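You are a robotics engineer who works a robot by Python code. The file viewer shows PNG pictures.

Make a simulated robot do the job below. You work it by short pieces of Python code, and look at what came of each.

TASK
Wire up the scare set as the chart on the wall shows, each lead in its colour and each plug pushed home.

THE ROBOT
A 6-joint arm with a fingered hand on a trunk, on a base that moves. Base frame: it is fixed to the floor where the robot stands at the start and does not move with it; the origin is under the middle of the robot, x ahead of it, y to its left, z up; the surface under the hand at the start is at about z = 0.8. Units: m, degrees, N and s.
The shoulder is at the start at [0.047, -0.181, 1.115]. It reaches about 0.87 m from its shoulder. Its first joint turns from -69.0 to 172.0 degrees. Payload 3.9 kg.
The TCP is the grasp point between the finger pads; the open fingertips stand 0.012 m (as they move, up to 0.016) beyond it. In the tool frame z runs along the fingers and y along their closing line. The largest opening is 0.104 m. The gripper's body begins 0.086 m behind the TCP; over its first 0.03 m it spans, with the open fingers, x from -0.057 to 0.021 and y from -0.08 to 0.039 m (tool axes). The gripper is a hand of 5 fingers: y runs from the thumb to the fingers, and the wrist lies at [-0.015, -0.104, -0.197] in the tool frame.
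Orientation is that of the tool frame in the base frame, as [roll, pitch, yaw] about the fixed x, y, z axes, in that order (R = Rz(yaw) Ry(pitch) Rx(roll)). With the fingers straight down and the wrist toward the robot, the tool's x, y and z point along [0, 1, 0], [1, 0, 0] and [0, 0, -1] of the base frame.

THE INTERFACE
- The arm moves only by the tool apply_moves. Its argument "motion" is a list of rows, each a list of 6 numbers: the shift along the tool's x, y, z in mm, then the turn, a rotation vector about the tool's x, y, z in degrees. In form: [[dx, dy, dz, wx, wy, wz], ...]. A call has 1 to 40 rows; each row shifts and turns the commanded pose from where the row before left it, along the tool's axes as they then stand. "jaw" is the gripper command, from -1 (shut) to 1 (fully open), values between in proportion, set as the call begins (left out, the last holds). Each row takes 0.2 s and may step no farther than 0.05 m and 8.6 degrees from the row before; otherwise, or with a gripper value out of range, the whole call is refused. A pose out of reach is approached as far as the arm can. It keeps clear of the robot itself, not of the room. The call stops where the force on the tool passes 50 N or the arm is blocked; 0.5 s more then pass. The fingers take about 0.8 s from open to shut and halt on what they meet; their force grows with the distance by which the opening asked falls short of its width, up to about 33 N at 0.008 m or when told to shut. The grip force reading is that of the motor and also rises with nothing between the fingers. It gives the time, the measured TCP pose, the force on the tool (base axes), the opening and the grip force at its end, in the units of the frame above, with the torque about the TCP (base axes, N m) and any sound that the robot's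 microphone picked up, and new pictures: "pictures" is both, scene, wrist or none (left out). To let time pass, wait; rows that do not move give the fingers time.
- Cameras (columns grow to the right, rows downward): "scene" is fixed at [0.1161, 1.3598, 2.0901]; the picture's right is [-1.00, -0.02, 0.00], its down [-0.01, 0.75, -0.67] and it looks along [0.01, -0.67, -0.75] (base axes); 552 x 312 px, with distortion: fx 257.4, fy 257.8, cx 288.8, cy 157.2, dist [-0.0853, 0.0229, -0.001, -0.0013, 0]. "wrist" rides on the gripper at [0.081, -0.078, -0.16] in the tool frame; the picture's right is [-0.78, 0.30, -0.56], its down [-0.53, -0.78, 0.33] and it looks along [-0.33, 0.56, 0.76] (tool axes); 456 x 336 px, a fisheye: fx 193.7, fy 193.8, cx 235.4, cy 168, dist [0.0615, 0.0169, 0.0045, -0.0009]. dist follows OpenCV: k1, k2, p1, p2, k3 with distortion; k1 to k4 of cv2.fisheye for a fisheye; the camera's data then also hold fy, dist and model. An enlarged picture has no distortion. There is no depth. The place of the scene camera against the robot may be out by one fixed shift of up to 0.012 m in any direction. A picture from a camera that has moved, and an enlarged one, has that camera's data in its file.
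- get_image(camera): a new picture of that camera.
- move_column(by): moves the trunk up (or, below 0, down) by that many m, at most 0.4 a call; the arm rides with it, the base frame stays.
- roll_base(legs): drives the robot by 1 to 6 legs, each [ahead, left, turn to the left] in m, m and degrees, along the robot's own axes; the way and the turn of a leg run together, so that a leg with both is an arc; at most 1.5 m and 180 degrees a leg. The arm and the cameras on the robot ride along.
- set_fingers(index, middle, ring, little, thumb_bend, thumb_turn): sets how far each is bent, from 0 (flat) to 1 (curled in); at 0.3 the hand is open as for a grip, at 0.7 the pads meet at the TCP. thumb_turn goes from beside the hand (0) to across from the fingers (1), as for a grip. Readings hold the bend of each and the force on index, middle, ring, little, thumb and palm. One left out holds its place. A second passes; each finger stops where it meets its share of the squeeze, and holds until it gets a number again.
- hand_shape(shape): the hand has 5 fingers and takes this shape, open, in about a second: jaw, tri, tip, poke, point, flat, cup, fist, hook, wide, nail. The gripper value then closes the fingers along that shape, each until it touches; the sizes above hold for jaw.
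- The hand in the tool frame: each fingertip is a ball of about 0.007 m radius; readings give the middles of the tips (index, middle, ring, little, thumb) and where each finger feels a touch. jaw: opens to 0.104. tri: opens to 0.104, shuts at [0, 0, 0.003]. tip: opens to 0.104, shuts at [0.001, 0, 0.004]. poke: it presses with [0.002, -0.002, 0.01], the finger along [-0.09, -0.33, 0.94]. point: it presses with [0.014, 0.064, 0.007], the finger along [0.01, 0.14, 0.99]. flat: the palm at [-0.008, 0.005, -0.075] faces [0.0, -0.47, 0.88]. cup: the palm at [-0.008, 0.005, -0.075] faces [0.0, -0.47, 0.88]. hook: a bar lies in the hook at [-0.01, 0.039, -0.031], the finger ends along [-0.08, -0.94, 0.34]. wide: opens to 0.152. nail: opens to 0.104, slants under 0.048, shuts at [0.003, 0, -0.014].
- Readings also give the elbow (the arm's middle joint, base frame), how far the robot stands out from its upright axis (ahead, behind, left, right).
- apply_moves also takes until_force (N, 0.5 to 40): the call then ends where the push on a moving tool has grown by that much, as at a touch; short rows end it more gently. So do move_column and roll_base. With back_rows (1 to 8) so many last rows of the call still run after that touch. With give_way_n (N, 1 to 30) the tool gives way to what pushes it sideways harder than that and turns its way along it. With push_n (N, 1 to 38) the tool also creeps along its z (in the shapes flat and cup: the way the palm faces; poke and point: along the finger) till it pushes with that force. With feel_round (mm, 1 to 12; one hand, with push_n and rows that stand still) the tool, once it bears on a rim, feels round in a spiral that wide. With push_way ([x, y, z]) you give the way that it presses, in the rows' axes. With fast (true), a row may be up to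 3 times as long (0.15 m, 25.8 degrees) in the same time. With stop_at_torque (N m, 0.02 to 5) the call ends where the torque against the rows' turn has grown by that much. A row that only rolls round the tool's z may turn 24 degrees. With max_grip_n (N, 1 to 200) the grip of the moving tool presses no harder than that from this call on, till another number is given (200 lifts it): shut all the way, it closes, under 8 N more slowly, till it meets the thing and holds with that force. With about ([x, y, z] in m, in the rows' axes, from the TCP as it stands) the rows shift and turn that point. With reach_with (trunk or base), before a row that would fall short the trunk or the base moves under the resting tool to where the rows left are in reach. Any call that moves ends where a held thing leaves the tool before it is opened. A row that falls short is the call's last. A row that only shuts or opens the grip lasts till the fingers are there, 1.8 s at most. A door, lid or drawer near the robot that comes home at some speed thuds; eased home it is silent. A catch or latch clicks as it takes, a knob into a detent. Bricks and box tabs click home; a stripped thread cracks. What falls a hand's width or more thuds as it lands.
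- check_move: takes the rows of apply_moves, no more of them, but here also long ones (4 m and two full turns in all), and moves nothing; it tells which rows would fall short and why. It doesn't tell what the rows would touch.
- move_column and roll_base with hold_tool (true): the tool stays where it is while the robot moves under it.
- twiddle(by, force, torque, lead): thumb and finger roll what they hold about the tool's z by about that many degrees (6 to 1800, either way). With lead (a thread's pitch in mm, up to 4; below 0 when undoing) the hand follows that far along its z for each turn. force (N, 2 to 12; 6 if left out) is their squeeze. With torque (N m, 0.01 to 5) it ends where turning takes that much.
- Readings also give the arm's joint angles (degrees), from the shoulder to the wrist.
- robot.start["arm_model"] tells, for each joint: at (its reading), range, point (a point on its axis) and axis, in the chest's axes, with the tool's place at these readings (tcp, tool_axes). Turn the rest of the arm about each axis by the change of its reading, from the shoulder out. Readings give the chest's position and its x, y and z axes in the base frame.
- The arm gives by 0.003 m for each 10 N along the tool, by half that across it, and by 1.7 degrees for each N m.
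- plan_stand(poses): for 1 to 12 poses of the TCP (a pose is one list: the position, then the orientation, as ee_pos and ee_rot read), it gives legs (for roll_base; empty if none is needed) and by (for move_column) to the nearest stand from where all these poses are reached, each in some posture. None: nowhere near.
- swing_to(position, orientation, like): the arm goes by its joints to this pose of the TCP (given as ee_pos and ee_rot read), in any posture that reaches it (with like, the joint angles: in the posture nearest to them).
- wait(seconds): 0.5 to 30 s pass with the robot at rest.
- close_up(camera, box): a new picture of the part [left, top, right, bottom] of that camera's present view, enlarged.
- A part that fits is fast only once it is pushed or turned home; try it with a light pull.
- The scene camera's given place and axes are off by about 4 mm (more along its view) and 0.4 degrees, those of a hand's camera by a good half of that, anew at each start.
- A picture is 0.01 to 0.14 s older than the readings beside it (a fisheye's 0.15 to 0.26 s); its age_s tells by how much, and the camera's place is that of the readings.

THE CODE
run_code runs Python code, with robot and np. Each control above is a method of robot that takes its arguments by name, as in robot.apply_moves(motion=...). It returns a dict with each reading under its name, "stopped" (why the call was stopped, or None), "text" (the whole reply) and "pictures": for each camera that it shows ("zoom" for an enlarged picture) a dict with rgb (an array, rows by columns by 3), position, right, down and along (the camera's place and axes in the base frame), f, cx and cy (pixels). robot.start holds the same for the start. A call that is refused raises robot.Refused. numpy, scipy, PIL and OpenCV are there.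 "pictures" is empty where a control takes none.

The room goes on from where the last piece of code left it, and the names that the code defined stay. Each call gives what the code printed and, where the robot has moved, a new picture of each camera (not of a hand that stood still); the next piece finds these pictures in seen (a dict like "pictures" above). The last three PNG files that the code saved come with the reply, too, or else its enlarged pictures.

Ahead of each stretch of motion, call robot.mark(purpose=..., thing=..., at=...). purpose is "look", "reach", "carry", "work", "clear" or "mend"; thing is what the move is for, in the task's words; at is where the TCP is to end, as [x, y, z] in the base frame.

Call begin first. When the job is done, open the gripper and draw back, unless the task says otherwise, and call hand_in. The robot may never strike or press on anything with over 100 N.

Request:
begin()

```text
The code runs in /workdir/runs/start0.
time_s: 0.0
ee_pos: [0.4519, -0.3856, 1.0647]
ee_rot: [-179.8, -0.1, 90.0]
contact_force: [-0.1, -0.1, -0.7]
wrist_torque: [0.02, 0.0, 0.03]
opening: 0.1036
grip_force: 0.0
shape: jaw
bend: [0.3, 0.3, 0.3, 0.3, 0.3, 0.97]
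finger forces: [0.0, 0.1, 0.0, 0.1, 0.1, 0.0]
fingertips: [[0.0062, 0.0587, 0.0022], [-0.0121, 0.0594, 0.0043], [-0.028, 0.0589, 0.0], [-0.0427, 0.0575, -0.0187], [0.0002, -0.059, 0.0022]]
joint angles: [46.7, 67.5, 0.0, 126.0, 72.2, -104.4, 34.0]
elbow: [0.1504, -0.4903, 1.0331]
trunk travel left (down, up): [-0.225, 0.232]
robot x, y, heading: [-0.0013, -0.0014, -0.1]
stands out: [0.528, 0.284, 0.284, 0.57]
chest position: [0.0088, -0.0032, 1.1198]
chest axes: [[0.9898, 0.0005, -0.1426], [0.0, 1.0, 0.0037], [0.1426, -0.0037, 0.9898]]
at 0 s; pictures: scene, wrist
```

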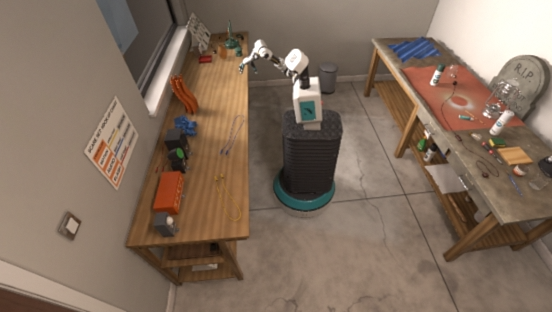

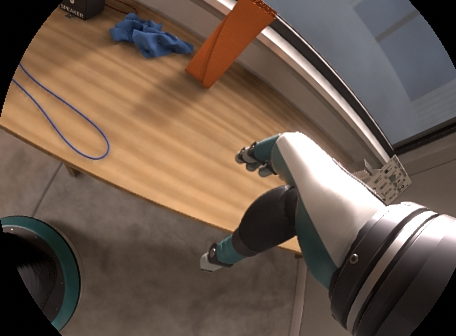

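```python
print(robot.start.keys())
for k,v in robot.start.items():
    if k not in('pictures','text'): print(k,v)
for k,p in robot.start['pictures'].items():
    print(k,{a:b for a,b in p.items() if a!='rgb'})
r1=robot.close_up(camera='scene',box=[70,90,160,200])
r2=robot.close_up(camera='scene',box=[135,110,265,250])
print(r1['text'])
print({a:b for a,b in r1['pictures']['zoom'].items() if a!='rgb'}, r1['pictures']['zoom']['rgb'].shape)
```

```text
dict_keys(['stopped', 'text', 'time_s', 'ee_pos', 'ee_rot', 'contact_force', 'wrist_torque', 'opening', 'grip_force', 'shape', 'bend', 'finger forces', 'fingertips', 'joint angles', 'elbow', 'trunk travel left (down, up)', 'robot x, y, heading', 'stands out', 'chest position', 'chest axes', 'pictures', 'arm_model'])
stopped None
time_s 0.0
ee_pos [0.4519, -0.3856, 1.0647]
ee_rot [-179.8, -0.1, 90.0]
contact_force [-0.1, -0.1, -0.7]
wrist_torque [0.02, 0.0, 0.03]
opening 0.1036
grip_force 0.0
shape jaw
bend [0.3, 0.3, 0.3, 0.3, 0.3, 0.97]
finger forces [0.0, 0.1, 0.0, 0.1, 0.1, 0.0]
fingertips [[0.0062, 0.0587, 0.0022], [-0.0121, 0.0594, 0.0043], [-0.028, 0.0589, 0.0], [-0.0427, 0.0575, -0.0187], [0.0002, -0.059, 0.0022]]
joint angles [46.7, 67.5, 0.0, 126.0, 72.2, -104.4, 34.0]
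elbow [0.1504, -0.4903, 1.0331]
trunk travel left (down, up) [-0.225, 0.232]
robot x, y, heading [-0.0013, -0.0014, -0.1]
stands out [0.528, 0.284, 0.284, 0.57]
chest position [0.0088, -0.0032, 1.1198]
chest axes [[0.9898, 0.0005, -0.1426], [0.0, 1.0, 0.0037], [0.1426, -0.0037, 0.9898]]
arm_model {'at': [46.67, 67.46, 0.0, 126.05, 72.22, -104.4, 34.02], 'range': [[-66.0, 170.0], [-23.0, 147.0], [0.0, 0.0], [2.0, 144.0], [-164.0, 164.0], [-115.0, 115.0], [-172.0, 172.0]], 'point': [[0.0383, -0.1075, 0.0013], [0.0382, -0.1772, 0.0016], [0.0659, -0.269, -0.0242], [0.151, -0.4831, -0.0625], [0.2076, -0.4525, 0.0159], [0.3122, -0.391, 0.1936], [0.3512, -0.3913, 0.1548]], 'axis': [[-0.0005, -1.0, 0.0037], [-0.6852, -0.0023, -0.7283], [0.0, 0.0, 0.0], [-0.6729, -0.3807, 0.6343], [0.39, 0.546, 0.7415], [0.3931, -0.8269, 0.4021], [0.7095, -0.0054, -0.7047]], 'slides': [False, False, False, False, False, False, False], 'tcp': [0.4437, -0.3773, 0.0131], 'tool_axes': [[0.0014, 1.0, -0.0062], [0.9898, -0.0005, 0.1425], [0.1425, -0.0063, -0.9898]]}
scene {'position': array([0.1161, 1.3598, 2.0901]), 'right': array([-0.9998, -0.0198,  0.    ]), 'down': array([-0.0148,  0.746 , -0.6657]), 'along': array([ 0.0132, -0.6656, -0.7462]), 'f': 257.4, 'cx': 288.8, 'cy': 157.2, 'fy': 257.8, 'dist': array([-0.0853,  0.0229, -0.001 , -0.0013,  0.    ]), 'model': 'radial', 'age_s': 0.045}
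wrist {'position': array([ 0.3727, -0.3038,  1.2242]), 'right': array([ 0.2959, -0.7769,  0.5558]), 'down': array([-0.7777, -0.5338, -0.3322]), 'along': array([ 0.5547, -0.334 , -0.762 ]), 'f': 193.7, 'cx': 235.4, 'cy': 168.0, 'fy': 193.8, 'dist': array([ 0.0615,  0.0169,  0.0045, -0.0009]), 'model': 'fisheye', 'age_s': 0.187}
2.71 times; it has an f, cx and cy of its own
{'position': array([0.1161, 1.3598, 2.0901]), 'right': array([-0.9998, -0.0198,  0.    ]), 'down': array([-0.0148,  0.746 , -0.6657]), 'along': array([ 0.0132, -0.6656, -0.7462]), 'f': 697.7, 'cx': 766.8, 'cy': 191.5, 'age_s': 0.045} (315, 552, 3)
at 0 s; pictures: 002_zoom.png, 003_zoom.png
```

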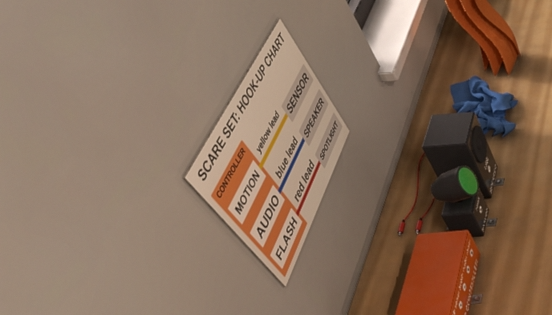

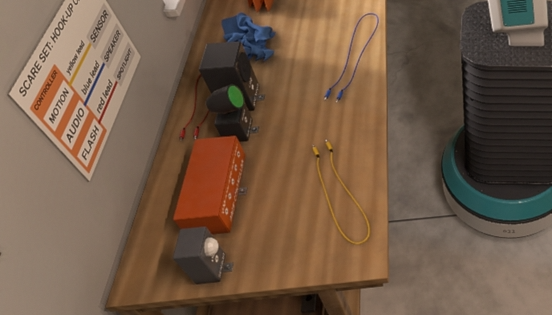

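```python
r1=robot.close_up(camera='scene',box=[140,120,215,180])
r2=robot.close_up(camera='scene',box=[135,170,215,245])
r3=robot.close_up(camera='scene',box=[195,110,270,170])
Z1,Z2,Z3=[r['pictures']['zoom'] for r in (r1,r2,r3)]
for z in (Z1,Z2,Z3): print(z['f'],z['cx'],z['cy'],z['rgb'].shape)
```

```text
1315.5 856.1 194.3 (315, 552, 3)
1034.3 745.5 -51.9 (315, 552, 3)
1335.3 571.0 247.0 (315, 552, 3)
at 0 s; pictures: 004_zoom.png, 005_zoom.png, 006_zoom.png
```

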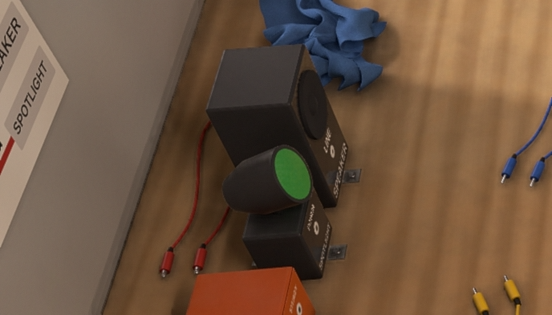

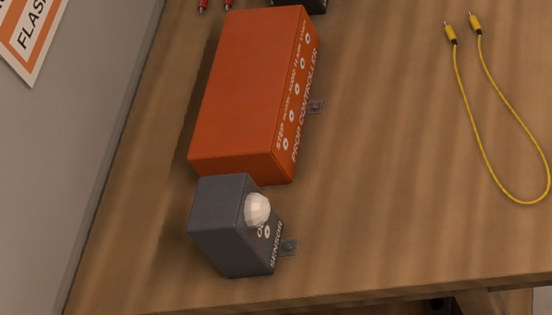

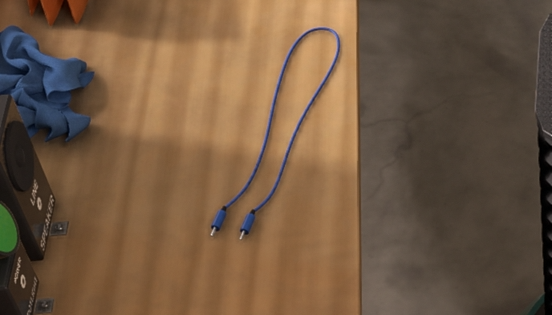

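```python
import cv2
from PIL import Image
from scipy.spatial.transform import Rotation as Rot
np.set_printoptions(precision=4,suppress=True,linewidth=150)
def ray(p,u,v):
    f=p['f'];fy=p.get('fy',f)
    m=p.get('model')
    pt=np.array([[[u,v]]],float)
    K=np.array([[f,0,p['cx']],[0,fy,p['cy']],[0,0,1.]])
    if m=='fisheye':
        x,y=cv2.fisheye.undistortPoints(pt,K,np.array(p['dist']))[0,0]
    elif m=='radial':
        x,y=cv2.undistortPoints(pt,K,np.array(p['dist']))[0,0]
    else:
        x,y=(u-p['cx'])/f,(v-p['cy'])/fy
    d=x*np.array(p['right'])+y*np.array(p['down'])+np.array(p['along'])
    return np.array(p['position']),d/np.linalg.norm(d)
def onplane(p,u,v,val,ax=2):
    o,d=ray(p,u,v); return o+d*(val-o[ax])/d[ax]
def proj(p,P):
    P=np.atleast_2d(P)-np.array(p['position'])
    Rm=np.array([p['right'],p['down'],p['along']])
    c=P@np.linalg.inv(Rm)
    f=p['f'];fy=p.get('fy',f);m=p.get('model')
    K=np.array([[f,0,p['cx']],[0,fy,p['cy']],[0,0,1.]])
    if m=='fisheye':
        r=np.hypot(c[:,0],c[:,1]);th=np.arctan2(r,c[:,2]);k=p['dist']
        td=th*(1+k[0]*th**2+k[1]*th**4+k[2]*th**6+k[3]*th**8)
        return np.c_[f*td*c[:,0]/r+p['cx'],fy*td*c[:,1]/r+p['cy']].squeeze()
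    if m=='radial':
        return cv2.projectPoints(c,np.zeros(3),np.zeros(3),K,np.array(p['dist']))[0].squeeze()
    return np.c_[f*c[:,0]/c[:,2]+p['cx'],fy*c[:,1]/c[:,2]+p['cy']].squeeze()
def tri(obs):
    A=np.zeros((3,3));b=np.zeros(3);rs=[]
    for p,u,v in obs:
        o,d=ray(p,u,v);M=np.eye(3)-np.outer(d,d);A+=M;b+=M@o;rs.append((o,d))
    X=np.linalg.solve(A,b)
    return X,[round(float(np.linalg.norm(np.cross(X-o,d))),4) for o,d in rs]
for n,z,u,v in [('red1 tip',Z1,164,277),('red1 tail',Z1,171,248),('red2 tip',Z1,197,273),('red2 tail',Z1,203,244),
  ('blue1 tip',Z3,212,236),('blue1 tail',Z3,225,208),('blue2 tip',Z3,241,239),('blue2 tail',Z3,253,211),('blue loop',Z3,325,28),
  ('y1 tip',Z2,446,22),('y1 tail',Z2,455,44),('y2 tip',Z2,470,12),('y2 tail',Z2,479,35),('y loop',Z2,530,204),
  ('spk tab',Z1,352,175),('spot tab',Z1,338,253),('ctl tab',Z2,316,107),('sens tab',Z2,289,246),
  ('spk fb',Z1,336,206),('spk fb2',Z1,349,150),('spot fb',Z1,322,278),('ctl fb',Z2,291,183),('ctl fb2',Z2,322,45),('sens fb',Z2,274,273),
  ('edge',Z3,358,100),('edge',Z3,360,300),('backedge',Z1,105,310),('backedge',Z1,205,5),('end',Z2,300,295)]:
    print(n,onplane(z,u,v,0.8))
W0=robot.start['pictures']['wrist']
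r=robot.close_up(camera='wrist',box=[10,0,130,100]);Z4=r['pictures']['zoom']
r=robot.close_up(camera='wrist',box=[10,80,130,180]);Z5=r['pictures']['zoom']
```

```text
red1 tip [0.9973 0.364  0.8   ]
red1 tail [1.0057 0.3175 0.8   ]
red2 tip [0.9585 0.3569 0.8   ]
red2 tail [0.9674 0.3101 0.8   ]
blue1 tip [0.6075 0.1991 0.8   ]
blue1 tail [0.6002 0.1487 0.8   ]
blue2 tip [0.5687 0.2036 0.8   ]
blue2 tail [0.562  0.1534 0.8   ]
blue loop [ 0.5208 -0.2286  0.8   ]
y1 tip [0.6064 0.374  0.8   ]
y1 tail [0.5834 0.4163 0.8   ]
y2 tip [0.5726 0.3533 0.8   ]
y2 tail [0.5497 0.3983 0.8   ]
y loop [0.4246 0.6844 0.8   ]
spk tab [0.8108 0.1879 0.8   ]
spot tab [0.7917 0.3214 0.8   ]
ctl tab [0.764  0.5345 0.8   ]
sens tab [0.7353 0.7518 0.8   ]
spk fb [0.8165 0.2429 0.8   ]
spk fb2 [0.8275 0.1422 0.8   ]
spot fb [0.8003 0.3617 0.8   ]
ctl fb [0.7618 0.659  0.8   ]
ctl fb2 [0.7881 0.4223 0.8   ]
sens fb [0.7431 0.7896 0.8   ]
edge [ 0.4503 -0.0677  0.8   ]
edge [0.401  0.3031 0.8   ]
backedge [1.0503 0.4161 0.8   ]
backedge [ 1.128  -0.1539  0.8   ]
end [0.7001 0.8184 0.8   ]
at 0 s; pictures: 007_zoom.png, 008_zoom.png
```

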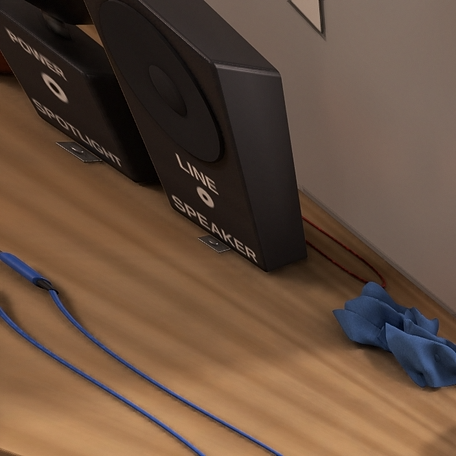

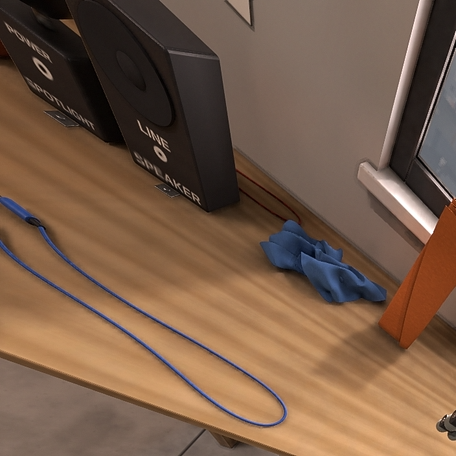

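```python
print('spk tab',tri([(Z1,352,175),(Z4,214,243)]))
print('spot tab',tri([(Z1,338,253),(Z4,79,151)]))
print('spk jack',tri([(Z1,332,152),(Z4,205.5,197)]))
print('spot jack',tri([(Z1,316,227.5),(Z4,55,88)]))
print('spk top fr',tri([(Z1,302,45),(Z4,216,66)]))
print('spk top br',tri([(Z1,223,49),(Z4,280,73)]))
print('blue tail',tri([(Z3,225,208),(Z4,50,288)]))
print('red loop',onplane(Z4,384,285,0.8),onplane(Z4,305,218,0.8),onplane(Z4,306,240,0.8))
AM=robot.start['arm_model']
q0=np.array(AM['at']);PT=np.array(AM['point']);AX=np.array(AM['axis']);RG=np.array(AM['range'])
T0=np.eye(4);T0[:3,:3]=np.array(AM['tool_axes']).T;T0[:3,3]=AM['tcp']
U_,_,V_=np.linalg.svd(T0[:3,:3]);T0[:3,:3]=U_@V_
def fk(q,pts=False):
    T=np.eye(4);P=[]
    for i in range(7):
        P.append(T[:3,:3]@PT[i]+T[:3,3])
        if i==2: continue
        R=Rot.from_rotvec(AX[i]/np.linalg.norm(AX[i])*np.radians(q[i]-q0[i])).as_matrix()
        A=np.eye(4);A[:3,:3]=R;A[:3,3]=PT[i]-R@PT[i];T=T@A
    return (T@T0,np.array(P)) if pts else T@T0
import inspect
print([a for a in dir(robot) if not a.startswith('_')])
for i in range(7): print(i,PT[i],AX[i])
r=robot.close_up(camera='scene',box=[160,170,195,215]);Z6=r['pictures']['zoom']
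r=robot.close_up(camera='scene',box=[230,30,330,130]);Z7=r['pictures']['zoom']
r=robot.close_up(camera='scene',box=[255,100,355,225]);Z8=r['pictures']['zoom']
```

```text
spk tab (array([0.7971, 0.2037, 0.8125]), [0.0063, 0.0063])
spot tab (array([0.7812, 0.3322, 0.8097]), [0.0049, 0.0049])
spk jack (array([0.8093, 0.2064, 0.8587]), [0.0061, 0.0061])
spot jack (array([0.7926, 0.3327, 0.8581]), [0.0062, 0.0062])
spk top fr (array([0.8209, 0.1548, 0.9944]), [0.0068, 0.0068])
spk top br (array([0.9136, 0.1678, 0.996 ]), [0.0081, 0.0081])
blue tail (array([0.5893, 0.1674, 0.8182]), [0.0038, 0.0038])
red loop [1.006 0.1   0.8  ] [0.9993 0.2433 0.8   ] [0.9506 0.2047 0.8   ]
['Refused', 'start']
0 [ 0.0383 -0.1075  0.0013] [-0.0005 -1.      0.0037]
1 [ 0.0382 -0.1772  0.0016] [-0.6852 -0.0023 -0.7283]
2 [ 0.0659 -0.269  -0.0242] [0. 0. 0.]
3 [ 0.151  -0.4831 -0.0625] [-0.6729 -0.3807  0.6343]
4 [ 0.2076 -0.4525  0.0159] [0.39   0.546  0.7415]
5 [ 0.3122 -0.391   0.1936] [ 0.3931 -0.8269  0.4021]
6 [ 0.3512 -0.3913  0.1548] [ 0.7095 -0.0054 -0.7047]
at 0 s; pictures: 009_zoom.png, 010_zoom.png, 011_zoom.png
```

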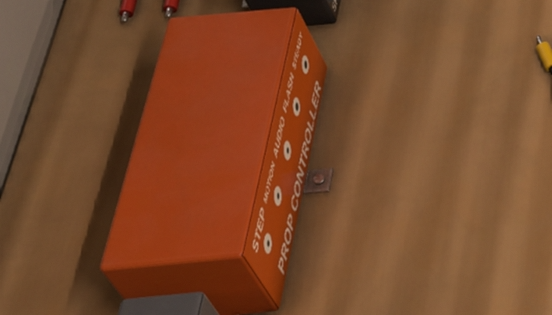

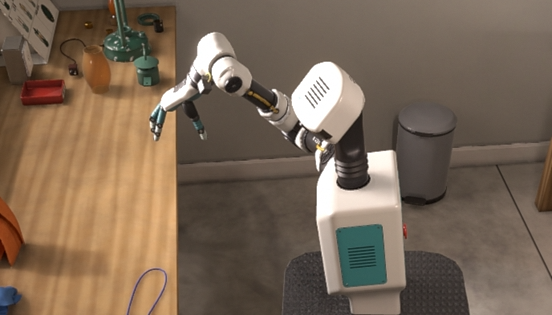

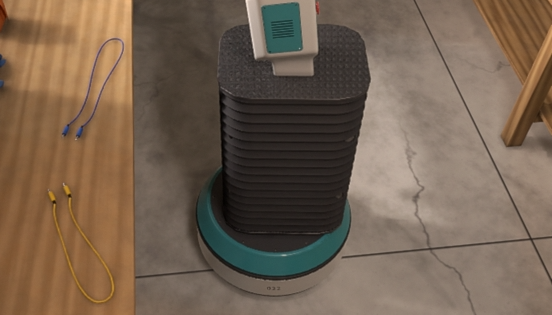

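```python
def pose(r):
    return np.array(r['ee_pos']),Rot.from_euler('xyz',r['ee_rot'],degrees=True).as_matrix()
p,R=pose(robot.start)
r=robot.close_up(camera='scene',box=[235,55,265,80]);Z9=r['pictures']['zoom']
tips=np.array(robot.start['fingertips'])@R.T+p
def show(z,pts=None,name='a.png',s=2,col=(0,255,0),rad=3):
    im=cv2.resize(z['rgb'],None,fx=s,fy=s,interpolation=cv2.INTER_CUBIC)
    if pts is not None:
        for u,v in np.atleast_2d(proj(z,pts)):
            cv2.circle(im,(int(round((u+.5)*s-.5)),int(round((v+.5)*s-.5))),rad,col,1)
    Image.fromarray(im).save(name)
show(Z9,tips,'a.png',2)
show(W0,tips,'b.png',2)
print(proj(Z9,tips))
for n,u,v in [('STEP',268,243),('MOTION',278,196),('AUDIO',287,150),('FLASH',296,106),('STEADY',305,64)]:
    print(n,onplane(Z6,u,v,0.855))
print('sensor',onplane(Z2,267,232,0.855))
for u,v in [(243,255),(296,8),(168,16),(102,269)]: print(onplane(Z6,u,v,0.89))
for u,v in [(278,308),(327,66)]: print(onplane(Z6,u,v,0.81))
```

```text
[[170.0523 254.478 ]
 [173.646  241.9369]
 [177.1146 222.2743]
 [178.4952 182.5898]
 [360.78   250.7397]]
STEP [0.7605 0.6294 0.855 ]
MOTION [0.7663 0.585  0.855 ]
AUDIO [0.7728 0.5398 0.855 ]
FLASH [0.7791 0.4948 0.855 ]
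STEADY [0.7849 0.45   0.855 ]
sensor [0.7432 0.7593 0.855 ]
[0.7584 0.6611 0.89  ]
[0.7922 0.4154 0.89  ]
[0.9009 0.4264 0.89  ]
[0.8637 0.6756 0.89  ]
[0.7567 0.6629 0.81  ]
[0.7886 0.4187 0.81  ]
at 0 s; pictures: a.png, b.png
```

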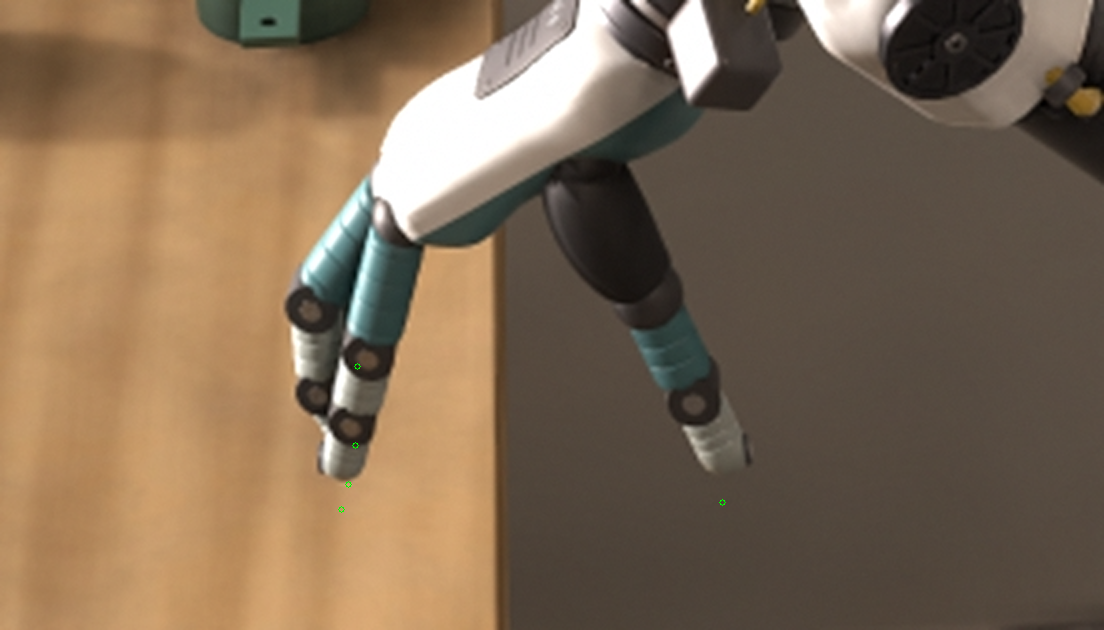

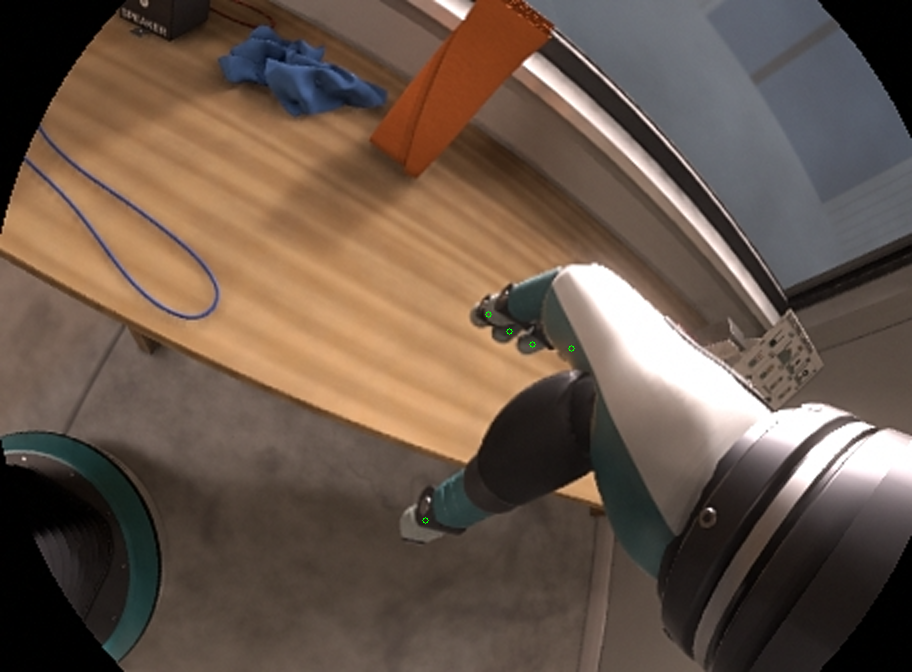

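```python
r=robot.close_up(camera='wrist',box=[190,235,240,285]);Za=r['pictures']['zoom']
r=robot.close_up(camera='wrist',box=[228,135,278,185]);Zb=r['pictures']['zoom']
show(Za,tips,'a.png',1);show(Zb,tips,'b.png',1)
print({a:b for a,b in Za.items() if a!='rgb'});print({a:b for a,b in Zb.items() if a!='rgb'});print(Z9['f'])
print(R.T@(W0['position']-p), R.T@W0['right'],R.T@W0['down'],R.T@W0['along'])
```

```text
{'position': array([ 0.3727, -0.3038,  1.2242]), 'right': array([ 0.2959, -0.7769,  0.5558]), 'down': array([-0.7777, -0.5338, -0.3322]), 'along': array([ 0.5547, -0.334 , -0.762 ]), 'f': 1412.2, 'cx': 395.6, 'cy': -504.4, 'age_s': 0.187}
{'position': array([ 0.3727, -0.3038,  1.2242]), 'right': array([ 0.2959, -0.7769,  0.5558]), 'down': array([-0.7777, -0.5338, -0.3322]), 'along': array([ 0.5547, -0.334 , -0.762 ]), 'f': 1701.1, 'cx': 69.3, 'cy': 299.9, 'age_s': 0.187}
3117.4
[ 0.0821 -0.0798 -0.1591] [-0.7759  0.294  -0.5582] [-0.5344 -0.7765  0.334 ] [-0.3353  0.5574  0.7595]
at 0 s; pictures: a.png, b.png
```

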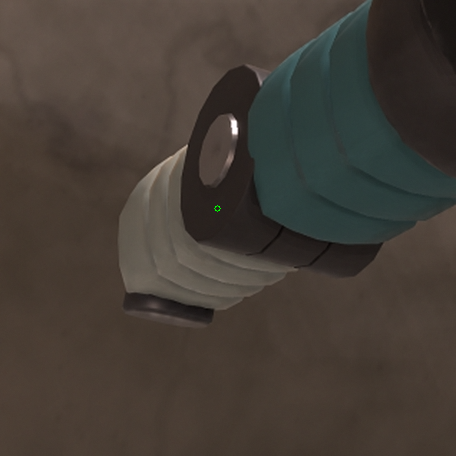

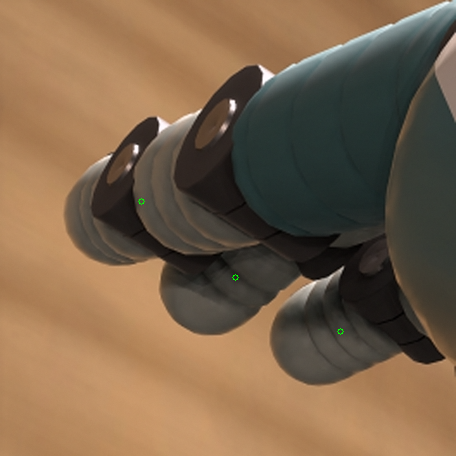

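```python
from scipy.optimize import least_squares
def Rz(a): return Rot.from_euler('z',a,degrees=True).as_matrix()
def Ry(a): return Rot.from_euler('y',a,degrees=True).as_matrix()
def Rx(a): return Rot.from_euler('x',a,degrees=True).as_matrix()
def G(yaw,tilt=0,roll=0):
    # tool x toward plug tip (yaw); tilt>0: fingers lean toward the tip; roll>0: wrist swings to the plug's right
    return Rz(yaw)@Rx(roll)@Ry(-tilt)@np.diag([1,-1,-1.])
def eul(R): return Rot.from_matrix(R).as_euler('xyz',degrees=True)
CH0=np.eye(4);CH0[:3,:3]=Rz(0.1)@np.array(robot.start['chest axes']).T;CH0[:3,3]=[0.0101,-0.0018,1.1198]
def chest(bx,by,h,dz=0):
    B=np.eye(4);B[:3,:3]=Rz(h);B[:3,3]=[bx,by,dz];return B@CH0
IDX=[0,1,3,4,5,6]
def ik(C,p,R,seeds=None,n=12,all_=False):
    Tt=np.eye(4);Tt[:3,:3]=R;Tt[:3,3]=p;Tt=np.linalg.inv(C)@Tt
    def res(x):
        q=np.zeros(7);q[IDX]=x;T=fk(q)
        return np.r_[T[:3,3]-Tt[:3,3],0.3*Rot.from_matrix(T[:3,:3].T@Tt[:3,:3]).as_rotvec()]
    rng=np.random.default_rng(0)
    if seeds is None: seeds=[q0]+[rng.uniform(RG[:,0],RG[:,1]) for _ in range(n)]
    out=[]
    for s in seeds:
        s=np.clip(np.array(s,float)[IDX],RG[IDX,0]+.1,RG[IDX,1]-.1)
        so=least_squares(res,s,bounds=(RG[IDX,0],RG[IDX,1]),max_nfev=40,xtol=1e-5,ftol=1e-6)
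        if np.linalg.norm(so.fun)<1e-3:
            q=np.zeros(7);q[IDX]=so.x
            if not any(np.abs(q-o).max()<3 for o in out): out.append(q)
    return out
def marg(q): return np.minimum(q-RG[:,0],RG[:,1]-q)[IDX].min()
import time
t=time.time()
for h in (7,-20,-45):
  C=chest(0.06,0.65,h,0.1)
  for nm,p_,R_ in [('ygrasp',[0.59,0.41,0.81],G(-62,15)),('motion',[0.73,0.595,0.845],G(7.5,15)),('motionR',[0.73,0.595,0.845],G(7.5,30,20)),('sensor',[0.71,0.77,0.845],G(7.5,15))]:
    print(h,nm,[q.round(0) for q in ik(C,np.array(p_),R_,n=6)])
print(time.time()-t)
```

```text
7 ygrasp []
7 motion [array([ 53., -20.,   0.,  45., -53., -88., 109.])]
7 motionR [array([ 42., -18.,   0.,  69., -37., -81., 110.])]
7 sensor []
-20 ygrasp []
-20 motion []
-20 motionR []
-20 sensor []
-45 ygrasp []
-45 motion []
-45 motionR []
-45 sensor []
9.237577199935913
at 0 s; pictures: none, as the robot has not moved
```

```python
AXn=AX/np.maximum(np.linalg.norm(AX,axis=1,keepdims=True),1e-9)
def rodb(a,ang):
    K=np.array([[0,-a[2],a[1]],[a[2],0,-a[0]],[-a[1],a[0],0]])
    return np.eye(3)+np.sin(ang)[:,None,None]*K+(1-np.cos(ang))[:,None,None]*(K@K)
def fkb(Q):
    N=len(Q);R=np.tile(np.eye(3),(N,1,1));t=np.zeros((N,3));Ps=[];As=[]
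    for j,i in enumerate(IDX):
        Ps.append(R@PT[i]+t);As.append(R@AXn[i])
        Ri=rodb(AXn[i],np.radians(Q[:,j]-q0[i]))
        t=t+np.einsum('nij,nj->ni',R,PT[i]-Ri@PT[i]);R=R@Ri
    return R@T0[:3,3]+t,R@T0[:3,:3],np.stack(Ps,1),np.stack(As,1)
LO,HI=RG[IDX,0],RG[IDX,1]
def ikb(P,Rt,Q,it=40):
    Q=Q.copy()
    for k in range(it):
        p,R,Ps,As=fkb(Q)
        e=np.c_[P-p,0.3*Rot.from_matrix(Rt@R.transpose(0,2,1)).as_rotvec()]
        J=np.concatenate([np.cross(As,p[:,None]-Ps),0.3*As],2).transpose(0,2,1)
        dq=np.einsum('nji,nj->ni',J,np.linalg.solve(J@J.transpose(0,2,1)+(2e-3 if k<it/2 else 1e-4)*np.eye(6),e[...,None])[...,0])
        dq=np.degrees(dq);m=np.abs(dq).max(1,keepdims=True);dq*=np.minimum(1,25/np.maximum(m,1e-9))
        Q=np.clip(Q+dq,LO,HI)
    p,R,Ps,As=fkb(Q)
    e=np.c_[P-p,0.3*Rot.from_matrix(Rt@R.transpose(0,2,1)).as_rotvec()]
    return Q,np.linalg.norm(e,axis=1),Ps
def local(stands,p,R):
    Ps=[];Rs=[]
    for s in stands:
        C=chest(*s);Ps.append(C[:3,:3].T@(np.array(p)-C[:3,3]));Rs.append(C[:3,:3].T@R)
    return np.array(Ps),np.array(Rs)
def solve(stands,p,R,seed=None):
    P,Rt=local(stands,p,R)
    if seed is None: seed=np.array([50,30,80,0,-90,90.])
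    Q,e,_=ikb(P,Rt,np.tile(seed,(len(P),1)))
    m=np.minimum(Q-LO,HI-Q).min(1);m[e>1e-3]=-1
    return Q,m
BY=7.5
def bw(u,v): # bench frame: u from the front edge inward, v along it
    return np.array([0.442,0.0])+Rz(BY)[:2,:2]@np.array([u,v])
import itertools
vs=np.arange(0.0,1.21,0.1);hs=[-60,-40,-20,0,20,40,60]
def smap(p,R,dz=0.15,u=-0.33,seed=None):
    st=[(*bw(u,v),h+BY,dz) for h in hs for v in vs]
    Q,m=solve(st,p,R,seed);print('   v',vs)
    for h,row in zip(hs,m.reshape(len(hs),-1)): print('%4d'%h,' '.join('%4d'%x if x>=0 else '   .' for x in row))
t=time.time()
for nm,p_,R_ in [('ygrasp',[0.59,0.41,0.81],G(-62,15)),('motion',[0.73,0.595,0.845],G(7.5,15)),('motion30',[0.73,0.595,0.845],G(7.5,35,20)),('red',[0.97,0.35,0.81],G(100,10))]:
    print(nm);smap(p_,R_)
print(time.time()-t)
```

```text
ygrasp
   v [0.  0.1 0.2 0.3 0.4 0.5 0.6 0.7 0.8 0.9 1.  1.1 1.2]
 -60    .    .    .    .    .    .    .    .    .    .    .    .    .
 -40    .    .    .    .    .    .    .    .    .    .    .    .    .
 -20    .    .    .    .    .    .    .    .    .    .    .    .    .
   0    .    .    .    .    .    .    .    4   13    .    .    .    .
  20    .    .    .    .    .    .    .    .    .   12    .    .    .
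  40    .    .    .    .    .    .    .    .    .    .    .    .    .
  60    .    .    .    .    .    .    .    .    .    2    .    .    .
motion
   v [0.  0.1 0.2 0.3 0.4 0.5 0.6 0.7 0.8 0.9 1.  1.1 1.2]
 -60    .    .    .    .    .    .    .    .    .    .    .    .    .
 -40    .    .    .    .    .    .    .    .    .    .    .    .    .
 -20    .    .    .    .    .    .    .    .    .    .    .    .    .
   0    .    .    .    .    .    .    .    .   15   21    .    .    .
  20    .    .    .    .    .    .   16   25   27   32   42    .    .
  40    .    .    .    .    .   15   12   12   18   31   38   41    .
  60    .    .    .    .    7    2    6    .    .    .    .   13    .
motion30
   v [0.  0.1 0.2 0.3 0.4 0.5 0.6 0.7 0.8 0.9 1.  1.1 1.2]
 -60    .    .    .    .    .    .    .    .    .    .    .    .    .
 -40    .    .    .    .    .    .    .    .    .    .    .    .    .
 -20    .    .    .    .    .    .    .    .    1    .    .    .    .
   0    .    .    .    .    .    .    .    8   19   30   39    .    .
  20    .    .    .    .    2    9   18   30   37   44   53   40    .
  40    .    .    .    7   21   26   25   19    2    .    .   25    .
  60    .    .    .   12   12    3    .    .    .    .    .    .    .
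red
   v [0.  0.1 0.2 0.3 0.4 0.5 0.6 0.7 0.8 0.9 1.  1.1 1.2]
 -60    .    .    .    .    .    .    .    .    .    .    .    .    .
 -40    .    .    .    .    .    .    .    .    .    .    .    .    .
 -20    .    .    .    .    .    .    .    .    .    .    .    .    .
   0    .    .    .    .    .    .    .    .    .    .    .    .    .
  20    .    .    .    .    .    .    .    .    .    .    .    .    .
  40    .    .    .    .    .    .    .    .    .    .    .    .    .
  60    .    .    .    .    .    .    .    .    .    .    .    .    .
0.7448716163635254
at 0 s; pictures: none, as the robot has not moved
```

```python
def P6(p,R): return [*map(float,p),*map(float,eul(R))]
stands=[(*bw(u,v),h,dz) for u in(-0.33,-0.38,-0.45) for v in np.arange(0.2,1.11,0.05) for h in range(-20,91,10) for dz in (-0.05,0.05,0.12,0.2)]
stands=np.array(stands)
def best(poses,k=8,st=None):
    st=stands if st is None else st
    ms=[];Qs=[]
    for p_,R_ in poses:
        Q,m=solve(st,p_,R_);ms.append(m);Qs.append(Q)
    ms=np.array(ms);o=np.argsort(-ms.min(0))[:k]
    for i in o: print(st[i].round(3),ms[:,i].round(0))
    for Q in Qs: print('   ',Q[o[0]].round(0))
t=time.time()
for tl in (20,35):
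    print('tilt',tl)
    best([([0.595,0.405,0.81],G(-62,tl)),([0.56,0.39,0.81],G(-63,tl)),([0.72,0.595,0.845],G(7.5,tl,10)),([0.70,0.765,0.845],G(7.5,tl,10))])
print(time.time()-t)
for R_ in (G(100,0),G(100,20),G(100,30,-20)):
    print(robot.plan_stand(poses=[P6([0.965,0.345,0.812],R_)])['text'])
```

```text
tilt 20
[-0.009  0.899 30.     0.12 ] [17. 10. 32. 20.]
[-0.016  0.948 30.     0.05 ] [16.  9. 28. 12.]
[ 0.01  0.75 20.    0.2 ] [ 7.  8. 31. 14.]
[-0.059  0.892 40.     0.05 ] [17.  7. 31. 13.]
[-0.003  0.849 20.     0.12 ] [12.  5. 31. 23.]
[-0.052  0.843 40.     0.12 ] [16.  5. 33. 21.]
[ 0.004  0.8   10.     0.12 ] [13.  5. 25.  8.]
[ 0.004  0.8   30.     0.2  ] [ 8.  4. 36. 29.]
    [ 38.  45.  33.   4. -98. 153.]
    [  21.   51.   52.   19. -105.  160.]
    [ 25.  42.  73.   9. -83. 110.]
    [ 34.  20.  77. -14. -95. 111.]
tilt 35
[-0.016  0.948 20.     0.05 ] [17. 12. 38. 28.]
[-0.022  0.998 30.     0.05 ] [17. 11. 40. 26.]
[-0.009  0.899 10.     0.05 ] [17. 10. 37. 16.]
[-0.022  0.998 20.    -0.05 ] [17. 10. 30. 16.]
[-0.009  0.899 20.     0.12 ] [ 9.  9. 44. 28.]
[-0.059  0.892 30.     0.05 ] [13.  8. 38. 27.]
[-0.003  0.849 20.     0.12 ] [ 8.  7. 41. 22.]
[-0.003  0.849 10.     0.12 ] [ 7. 11. 30. 11.]
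    [ 48.  38.  35. -19. -96. 155.]
    [  36.   42.   50.  -10. -103.  156.]
    [ 32.  37.  78.   2. -77. 110.]
    [ 36.  13.  84. -22. -87. 110.]
19.74539804458618
legs: [[0.225, 0.225, 0.0], [0.0, 0.0, 30.0]]
by: -0.1
legs: [[0.225, 0.225, 0.0], [0.0, 0.0, 30.0]]
by: -0.1
legs: [[0.225, 0.225, 0.0], [0.0, 0.0, 15.0]]
by: -0.1
at 0 s; pictures: scene, wrist
```

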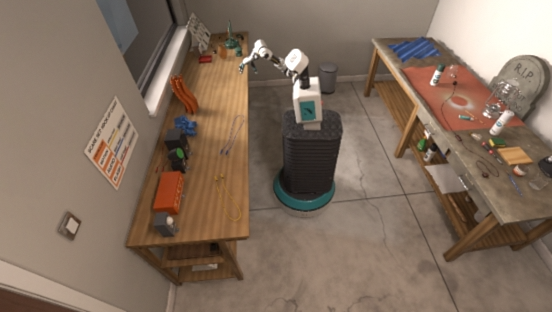

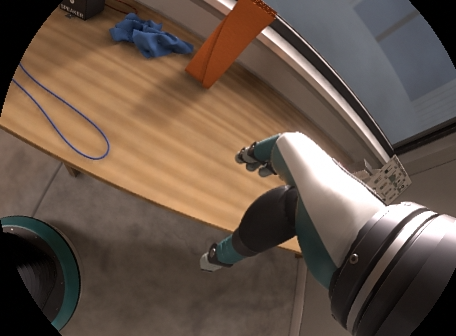

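```python
st2=np.array([(*bw(u,v),h,dz) for u in(-0.31,) for v in np.arange(0.0,1.01,0.05) for h in range(0,111,10) for dz in (-0.1,-0.05,0,0.05,0.12)])
seedR=np.array([70,40,30,0,-90,30.])
def bestS(poses,st,seeds,k=5):
    ms=[];Qs=[]
    for p_,R_ in poses:
        mm=None
        for sd in seeds:
            Q,m=solve(st,p_,R_,sd)
            if mm is None: mm,QQ=m,Q
            else:
                b=m>mm;mm=np.where(b,m,mm);QQ[b]=Q[b]
        ms.append(mm);Qs.append(QQ)
    ms=np.array(ms);o=np.argsort(-ms.min(0))[:k]
    for i in o: print(st[i].round(3),ms[:,i].round(0),[Q[i].round(0).tolist() for Q in Qs][:2])
for tl,rl in((0,0),(20,0),(30,0),(30,-15),(30,15)):
    print(tl,rl);bestS([([0.965,0.345,0.81],G(100,tl,rl)),([1.003,0.352,0.81],G(100,tl,rl))],st2,[seedR],4)
print('blue')
bestS([([0.603,0.185,0.81],G(82,30)),([0.565,0.19,0.81],G(82,30)),([0.77,0.21,0.845],G(7.5,30,10)),([0.73,0.55,0.845],G(7.5,30,10))],stands[::2],[np.array([50,30,80,0,-90,90.])],8)
```

```text
0 0
[ 0.102  0.207 70.    -0.1  ] [40. 35.] [[33.0, 69.0, 66.0, 39.0, -75.0, 37.0], [65.0, 57.0, 37.0, 18.0, -70.0, 17.0]]
[ 0.102  0.207 70.    -0.05 ] [47. 34.] [[28.0, 67.0, 64.0, 39.0, -68.0, 39.0], [59.0, 56.0, 36.0, 21.0, -64.0, 19.0]]
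[ 0.095  0.257 70.     0.   ] [62. 32.] [[7.0, 75.0, 64.0, 52.0, -53.0, 45.0], [49.0, 60.0, 34.0, 31.0, -56.0, 17.0]]
[ 0.115  0.108 80.    -0.1  ] [44. 30.] [[22.0, 77.0, 65.0, 46.0, -71.0, 48.0], [66.0, 60.0, 32.0, 15.0, -68.0, 22.0]]
20 0
[ 0.109  0.158 70.    -0.1  ] [56. 39.] [[23.0, 75.0, 68.0, 60.0, -59.0, 48.0], [59.0, 60.0, 41.0, 39.0, -65.0, 24.0]]
[ 0.109  0.158 70.    -0.05 ] [61. 36.] [[21.0, 71.0, 66.0, 57.0, -54.0, 47.0], [55.0, 58.0, 38.0, 42.0, -59.0, 23.0]]
[ 0.122  0.059 80.    -0.05 ] [63. 33.] [[6.0, 80.0, 65.0, 62.0, -46.0, 61.0], [53.0, 62.0, 35.0, 40.0, -56.0, 30.0]]
[ 0.115  0.108 70.    -0.1  ] [47. 32.] [[42.0, 62.0, 63.0, 43.0, -68.0, 42.0], [70.0, 53.0, 34.0, 29.0, -64.0, 23.0]]
30 0
[ 0.115  0.108 70.    -0.1  ] [58. 38.] [[31.0, 69.0, 66.0, 58.0, -57.0, 48.0], [61.0, 57.0, 40.0, 44.0, -61.0, 26.0]]
[ 0.109  0.158 70.    -0.05 ] [64. 37.] [[8.0, 79.0, 66.0, 76.0, -39.0, 49.0], [49.0, 62.0, 39.0, 58.0, -54.0, 23.0]]
[ 0.115  0.108 70.    -0.05 ] [61. 32.] [[28.0, 65.0, 63.0, 57.0, -51.0, 47.0], [59.0, 56.0, 34.0, 47.0, -54.0, 23.0]]
[ 0.128  0.009 80.    -0.1  ] [62. 31.] [[23.0, 74.0, 64.0, 59.0, -52.0, 58.0], [64.0, 60.0, 33.0, 40.0, -57.0, 30.0]]
30 -15
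[ 0.102  0.207 60.    -0.1  ] [67. 58.] [[18.0, 70.0, 77.0, 54.0, -37.0, 51.0], [41.0, 59.0, 60.0, 53.0, -46.0, 29.0]]
[ 0.115  0.108 70.    -0.05 ] [70. 57.] [[5.0, 72.0, 74.0, 40.0, -28.0, 73.0], [29.0, 61.0, 59.0, 47.0, -35.0, 43.0]]
[ 0.122  0.059 70.    -0.1  ] [69. 56.] [[25.0, 63.0, 75.0, 37.0, -44.0, 61.0], [43.0, 56.0, 58.0, 38.0, -45.0, 42.0]]
[ 0.109  0.158 60.    -0.1  ] [68. 56.] [[32.0, 58.0, 75.0, 43.0, -47.0, 46.0], [48.0, 52.0, 58.0, 43.0, -48.0, 30.0]]
30 15
[ 0.135 -0.04   0.    -0.1  ] [-1. -1.] [[93.0, -23.0, 4.0, -0.0, -55.0, 51.0], [94.0, -23.0, 2.0, -0.0, -53.0, 52.0]]
[ 0.135 -0.04   0.    -0.05 ] [-1. -1.] [[89.0, -23.0, 3.0, -2.0, -51.0, 50.0], [90.0, -23.0, 2.0, -2.0, -50.0, 51.0]]
[ 0.135 -0.04   0.     0.   ] [-1. -1.] [[86.0, -23.0, 2.0, -4.0, -48.0, 49.0], [86.0, -23.0, 2.0, -4.0, -47.0, 50.0]]
[ 0.135 -0.04   0.     0.05 ] [-1. -1.] [[82.0, -23.0, 2.0, -6.0, -45.0, 48.0], [83.0, -23.0, 2.0, -6.0, -44.0, 49.0]]
blue
[-0.013  0.545 20.     0.12 ] [60. 40. 43. 16.] [[-6.0, 65.0, 83.0, 86.0, -28.0, 18.0], [-26.0, 78.0, 92.0, 89.0, -10.0, 29.0]]
[-0.026  0.644 10.    -0.05 ] [50. 60. 21. 14.] [[32.0, 63.0, 72.0, 82.0, -65.0, 10.0], [8.0, 80.0, 84.0, 102.0, -46.0, 13.0]]
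[ 0.023  0.651 10.     0.12 ] [61. 64. 32. 13.] [[18.0, 56.0, 63.0, 90.0, -50.0, -9.0], [2.0, 64.0, 74.0, 100.0, -40.0, -5.0]]
[-0.007  0.496 20.     0.12 ] [53. 42. 46. 11.] [[-8.0, 61.0, 91.0, 67.0, -28.0, 35.0], [-24.0, 69.0, 99.0, 54.0, -15.0, 56.0]]
[ 0.076  0.254 40.     0.12 ] [19. 18. 19.  9.] [[-47.0, 69.0, 116.0, -24.0, -34.0, 145.0], [-48.0, 61.0, 121.0, -25.0, -38.0, 137.0]]
[ 0.03   0.601 10.     0.12 ] [66. 56. 44.  8.] [[9.0, 56.0, 78.0, 83.0, -44.0, 5.0], [-6.0, 65.0, 88.0, 90.0, -32.0, 10.0]]
[-0.     0.446 20.     0.12 ] [46. 40. 41.  8.] [[-7.0, 55.0, 98.0, 52.0, -34.0, 45.0], [-19.0, 60.0, 104.0, 42.0, -25.0, 61.0]]
[-0.013  0.545 10.     0.12 ] [65. 56. 23.  7.] [[19.0, 45.0, 77.0, 67.0, -50.0, 11.0], [7.0, 50.0, 88.0, 68.0, -44.0, 19.0]]
at 0 s; pictures: none, as the robot has not moved
```

```python
LOG=[]
def brief(r):
    global last
    last=r
    print('stop',r['stopped'],'| t',r['time_s'],'pos',r['ee_pos'],'rot',r['ee_rot'],'F',r['contact_force'],'T',r['wrist_torque'],'open',r['opening'],'grip',r['grip_force'])
    print('   q',r['joint angles'],'base',r['robot x, y, heading'],'ff',r['finger forces'],'trunk',r['trunk travel left (down, up)'])
    extra=[l for l in r['text'].split('\n') if not any(l.startswith(k) for k in robot.start.keys())]
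    if extra: print('   ',extra)
    return r
def zoom(cam,box): return robot.close_up(camera=cam,box=[int(round(b)) for b in box])['pictures']['zoom']
def zat(cam,P,half=25):
    pic=robot.get_image(camera=cam)['pictures'][cam]
    u,v=proj(pic,np.array(P));H,W=pic['rgb'].shape[:2]
    hu,hv=(half,half) if cam=='wrist' else (half,half*0.57)
    u=np.clip(u,hu,W-hu);v=np.clip(v,hv,H-hv)
    return zoom(cam,[u-hu,v-hv,u+hu,v+hv])
robot.mark(purpose='reach',thing='yellow lead plug',at=[0.52,0.15,1.06])
r=brief(robot.roll_base(legs=[[0.0,0.5,10]]))
PA=robot.get_image(camera='wrist')['pictures']['wrist'];rA=r
```

```text
stop None | t 3.1 pos [0.4672, 0.1954, 1.0644] rot [-179.8, -0.4, 99.6] F [-0.5, -0.3, 0.0] T [0.02, -0.05, 0.02] open 0.1036 grip 0.0
   q [46.5, 67.8, 0.0, 125.8, 72.5, -104.0, 33.9] base [-0.0436, 0.5032, 9.6] ff [0.0, 0.1, 0.1, 0.1, 0.1, 0.1] trunk [-0.225, 0.232]
at 3 s; pictures: scene, wrist
```

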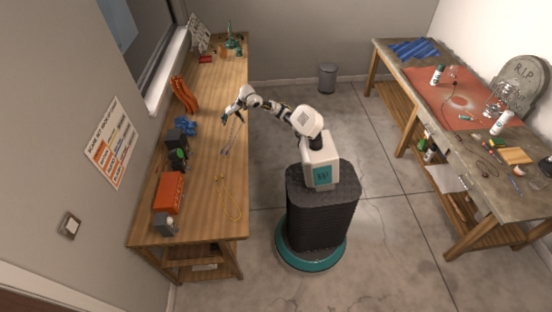

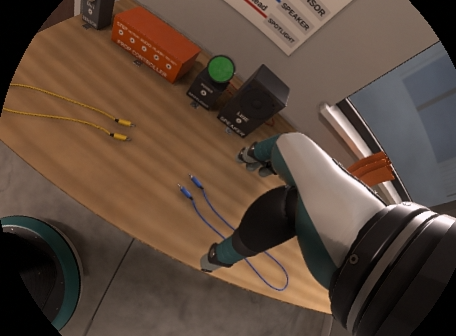

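```python
A1=zoom('wrist',[108,5,178,75]);A2=zoom('wrist',[185,65,260,140]);A3=zoom('wrist',[65,0,120,45])
```

```text
at 3 s; pictures: 022_zoom.png, 023_zoom.png, 024_zoom.png
```

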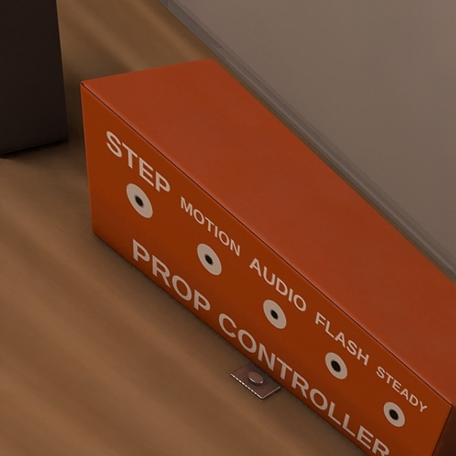

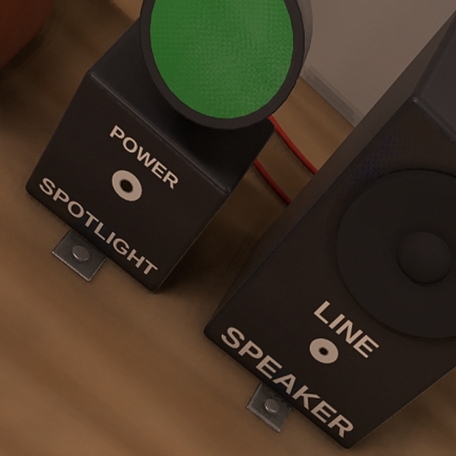

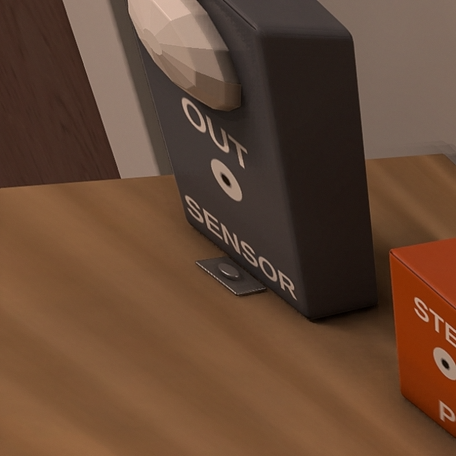

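```python
A4=zoom('wrist',[98,108,143,153]);A5=zoom('wrist',[168,165,213,210]);A6=zoom('wrist',[210,0,340,70])
```

```text
at 3 s; pictures: 025_zoom.png, 026_zoom.png, 027_zoom.png
```

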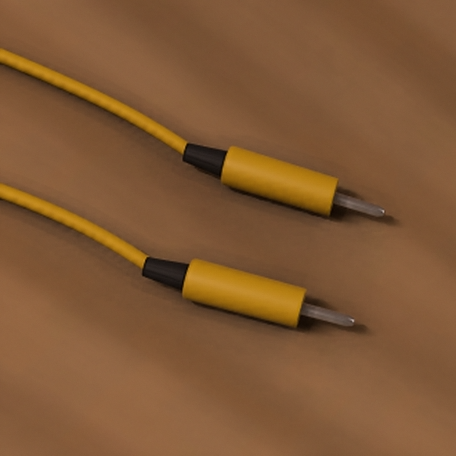

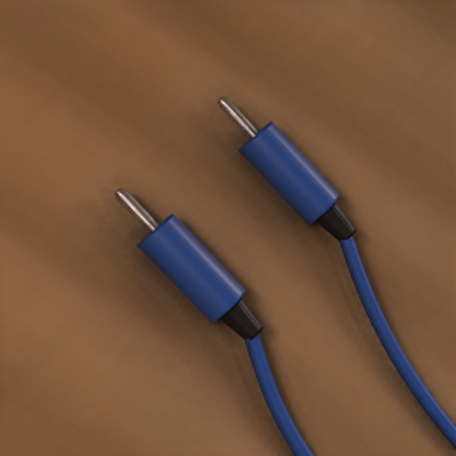

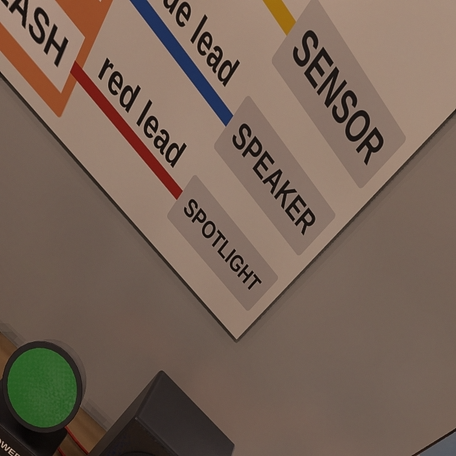

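```python
print('spk jack',tri([(A2,323.5,350.5),(Z4,205.5,197)]))
print('spot jack',tri([(A2,126,185),(Z4,55,88)]))
print('spk tab',tri([(A2,271,406),(Z4,214,243)]))
print('spot tab',tri([(A2,81,253),(Z4,79,151)]))
print('blue tail',tri([(A5,348,236),(Z4,52,290)]))
for n,z,pts in [('yA',A4,[(387,213),(333,198),(226,165),(186,152)]),('yB',A4,[(355,323),(301,308),(187,279),(145,266)]),('bA',A5,[(220,98),(256,138),(323,209),(348,236)]),('bB',A5,[(117,190),(156,232),(229,306),(254,336)])]:
    P=np.array([onplane(z,u,v,0.806) for u,v in pts]);d=P[0]-P[3]
    print(n,P[:,:2].ravel(),np.linalg.norm(np.diff(P,axis=0),axis=1),np.degrees(np.arctan2(d[1],d[0])))
print('dia',np.linalg.norm(onplane(A5,138,246,.806)-onplane(A5,173,214,.806)),np.linalg.norm(onplane(A5,126,201,.806)-onplane(A5,134,193,.806)))
for n,u,v in [('STEP',139.5,201),('MOTION',209,260),('AUDIO',274,314.5),('FLASH',336,365.5),('STEADY',394,414)]:
    print(n,onplane(A1,u,v,0.848))
print('sens',onplane(A3,226,180,0.848))
```

```text
spk jack (array([0.8094, 0.2131, 0.8512]), [0.0002, 0.0002])
spot jack (array([0.7929, 0.3413, 0.8504]), [0.0005, 0.0005])
spk tab (array([0.7981, 0.2113, 0.8041]), [0.0008, 0.0008])
spot tab (array([0.7821, 0.3395, 0.8034]), [0.001, 0.001])
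blue tail (array([0.5892, 0.1744, 0.809 ]), [0.0001, 0.0001])
yA [0.599  0.3958 0.5911 0.4081 0.5772 0.4319 0.5724 0.4406] [0.0146 0.0276 0.0099] -59.34798571740717
yB [0.5643 0.3759 0.5574 0.3881 0.5429 0.4119 0.5383 0.4207] [0.014  0.0278 0.0099] -59.87857923003804
bA [0.5981 0.2244 0.5958 0.2101 0.5923 0.1838 0.5908 0.1737] [0.0145 0.0266 0.0101] 81.89730693028665
bB [0.5592 0.2298 0.5569 0.2154 0.5537 0.1888 0.5516 0.1788] [0.0146 0.0268 0.0102] 81.53193001465344
dia 0.012828808571658563 0.0030629589214033032
STEP [0.7563 0.6437 0.848 ]
MOTION [0.7617 0.5988 0.848 ]
AUDIO [0.7676 0.5545 0.848 ]
FLASH [0.7742 0.5101 0.848 ]
STEADY [0.7802 0.4655 0.848 ]
sens [0.7392 0.7725 0.848 ]
at 3 s; pictures: none, as the robot has not moved
```

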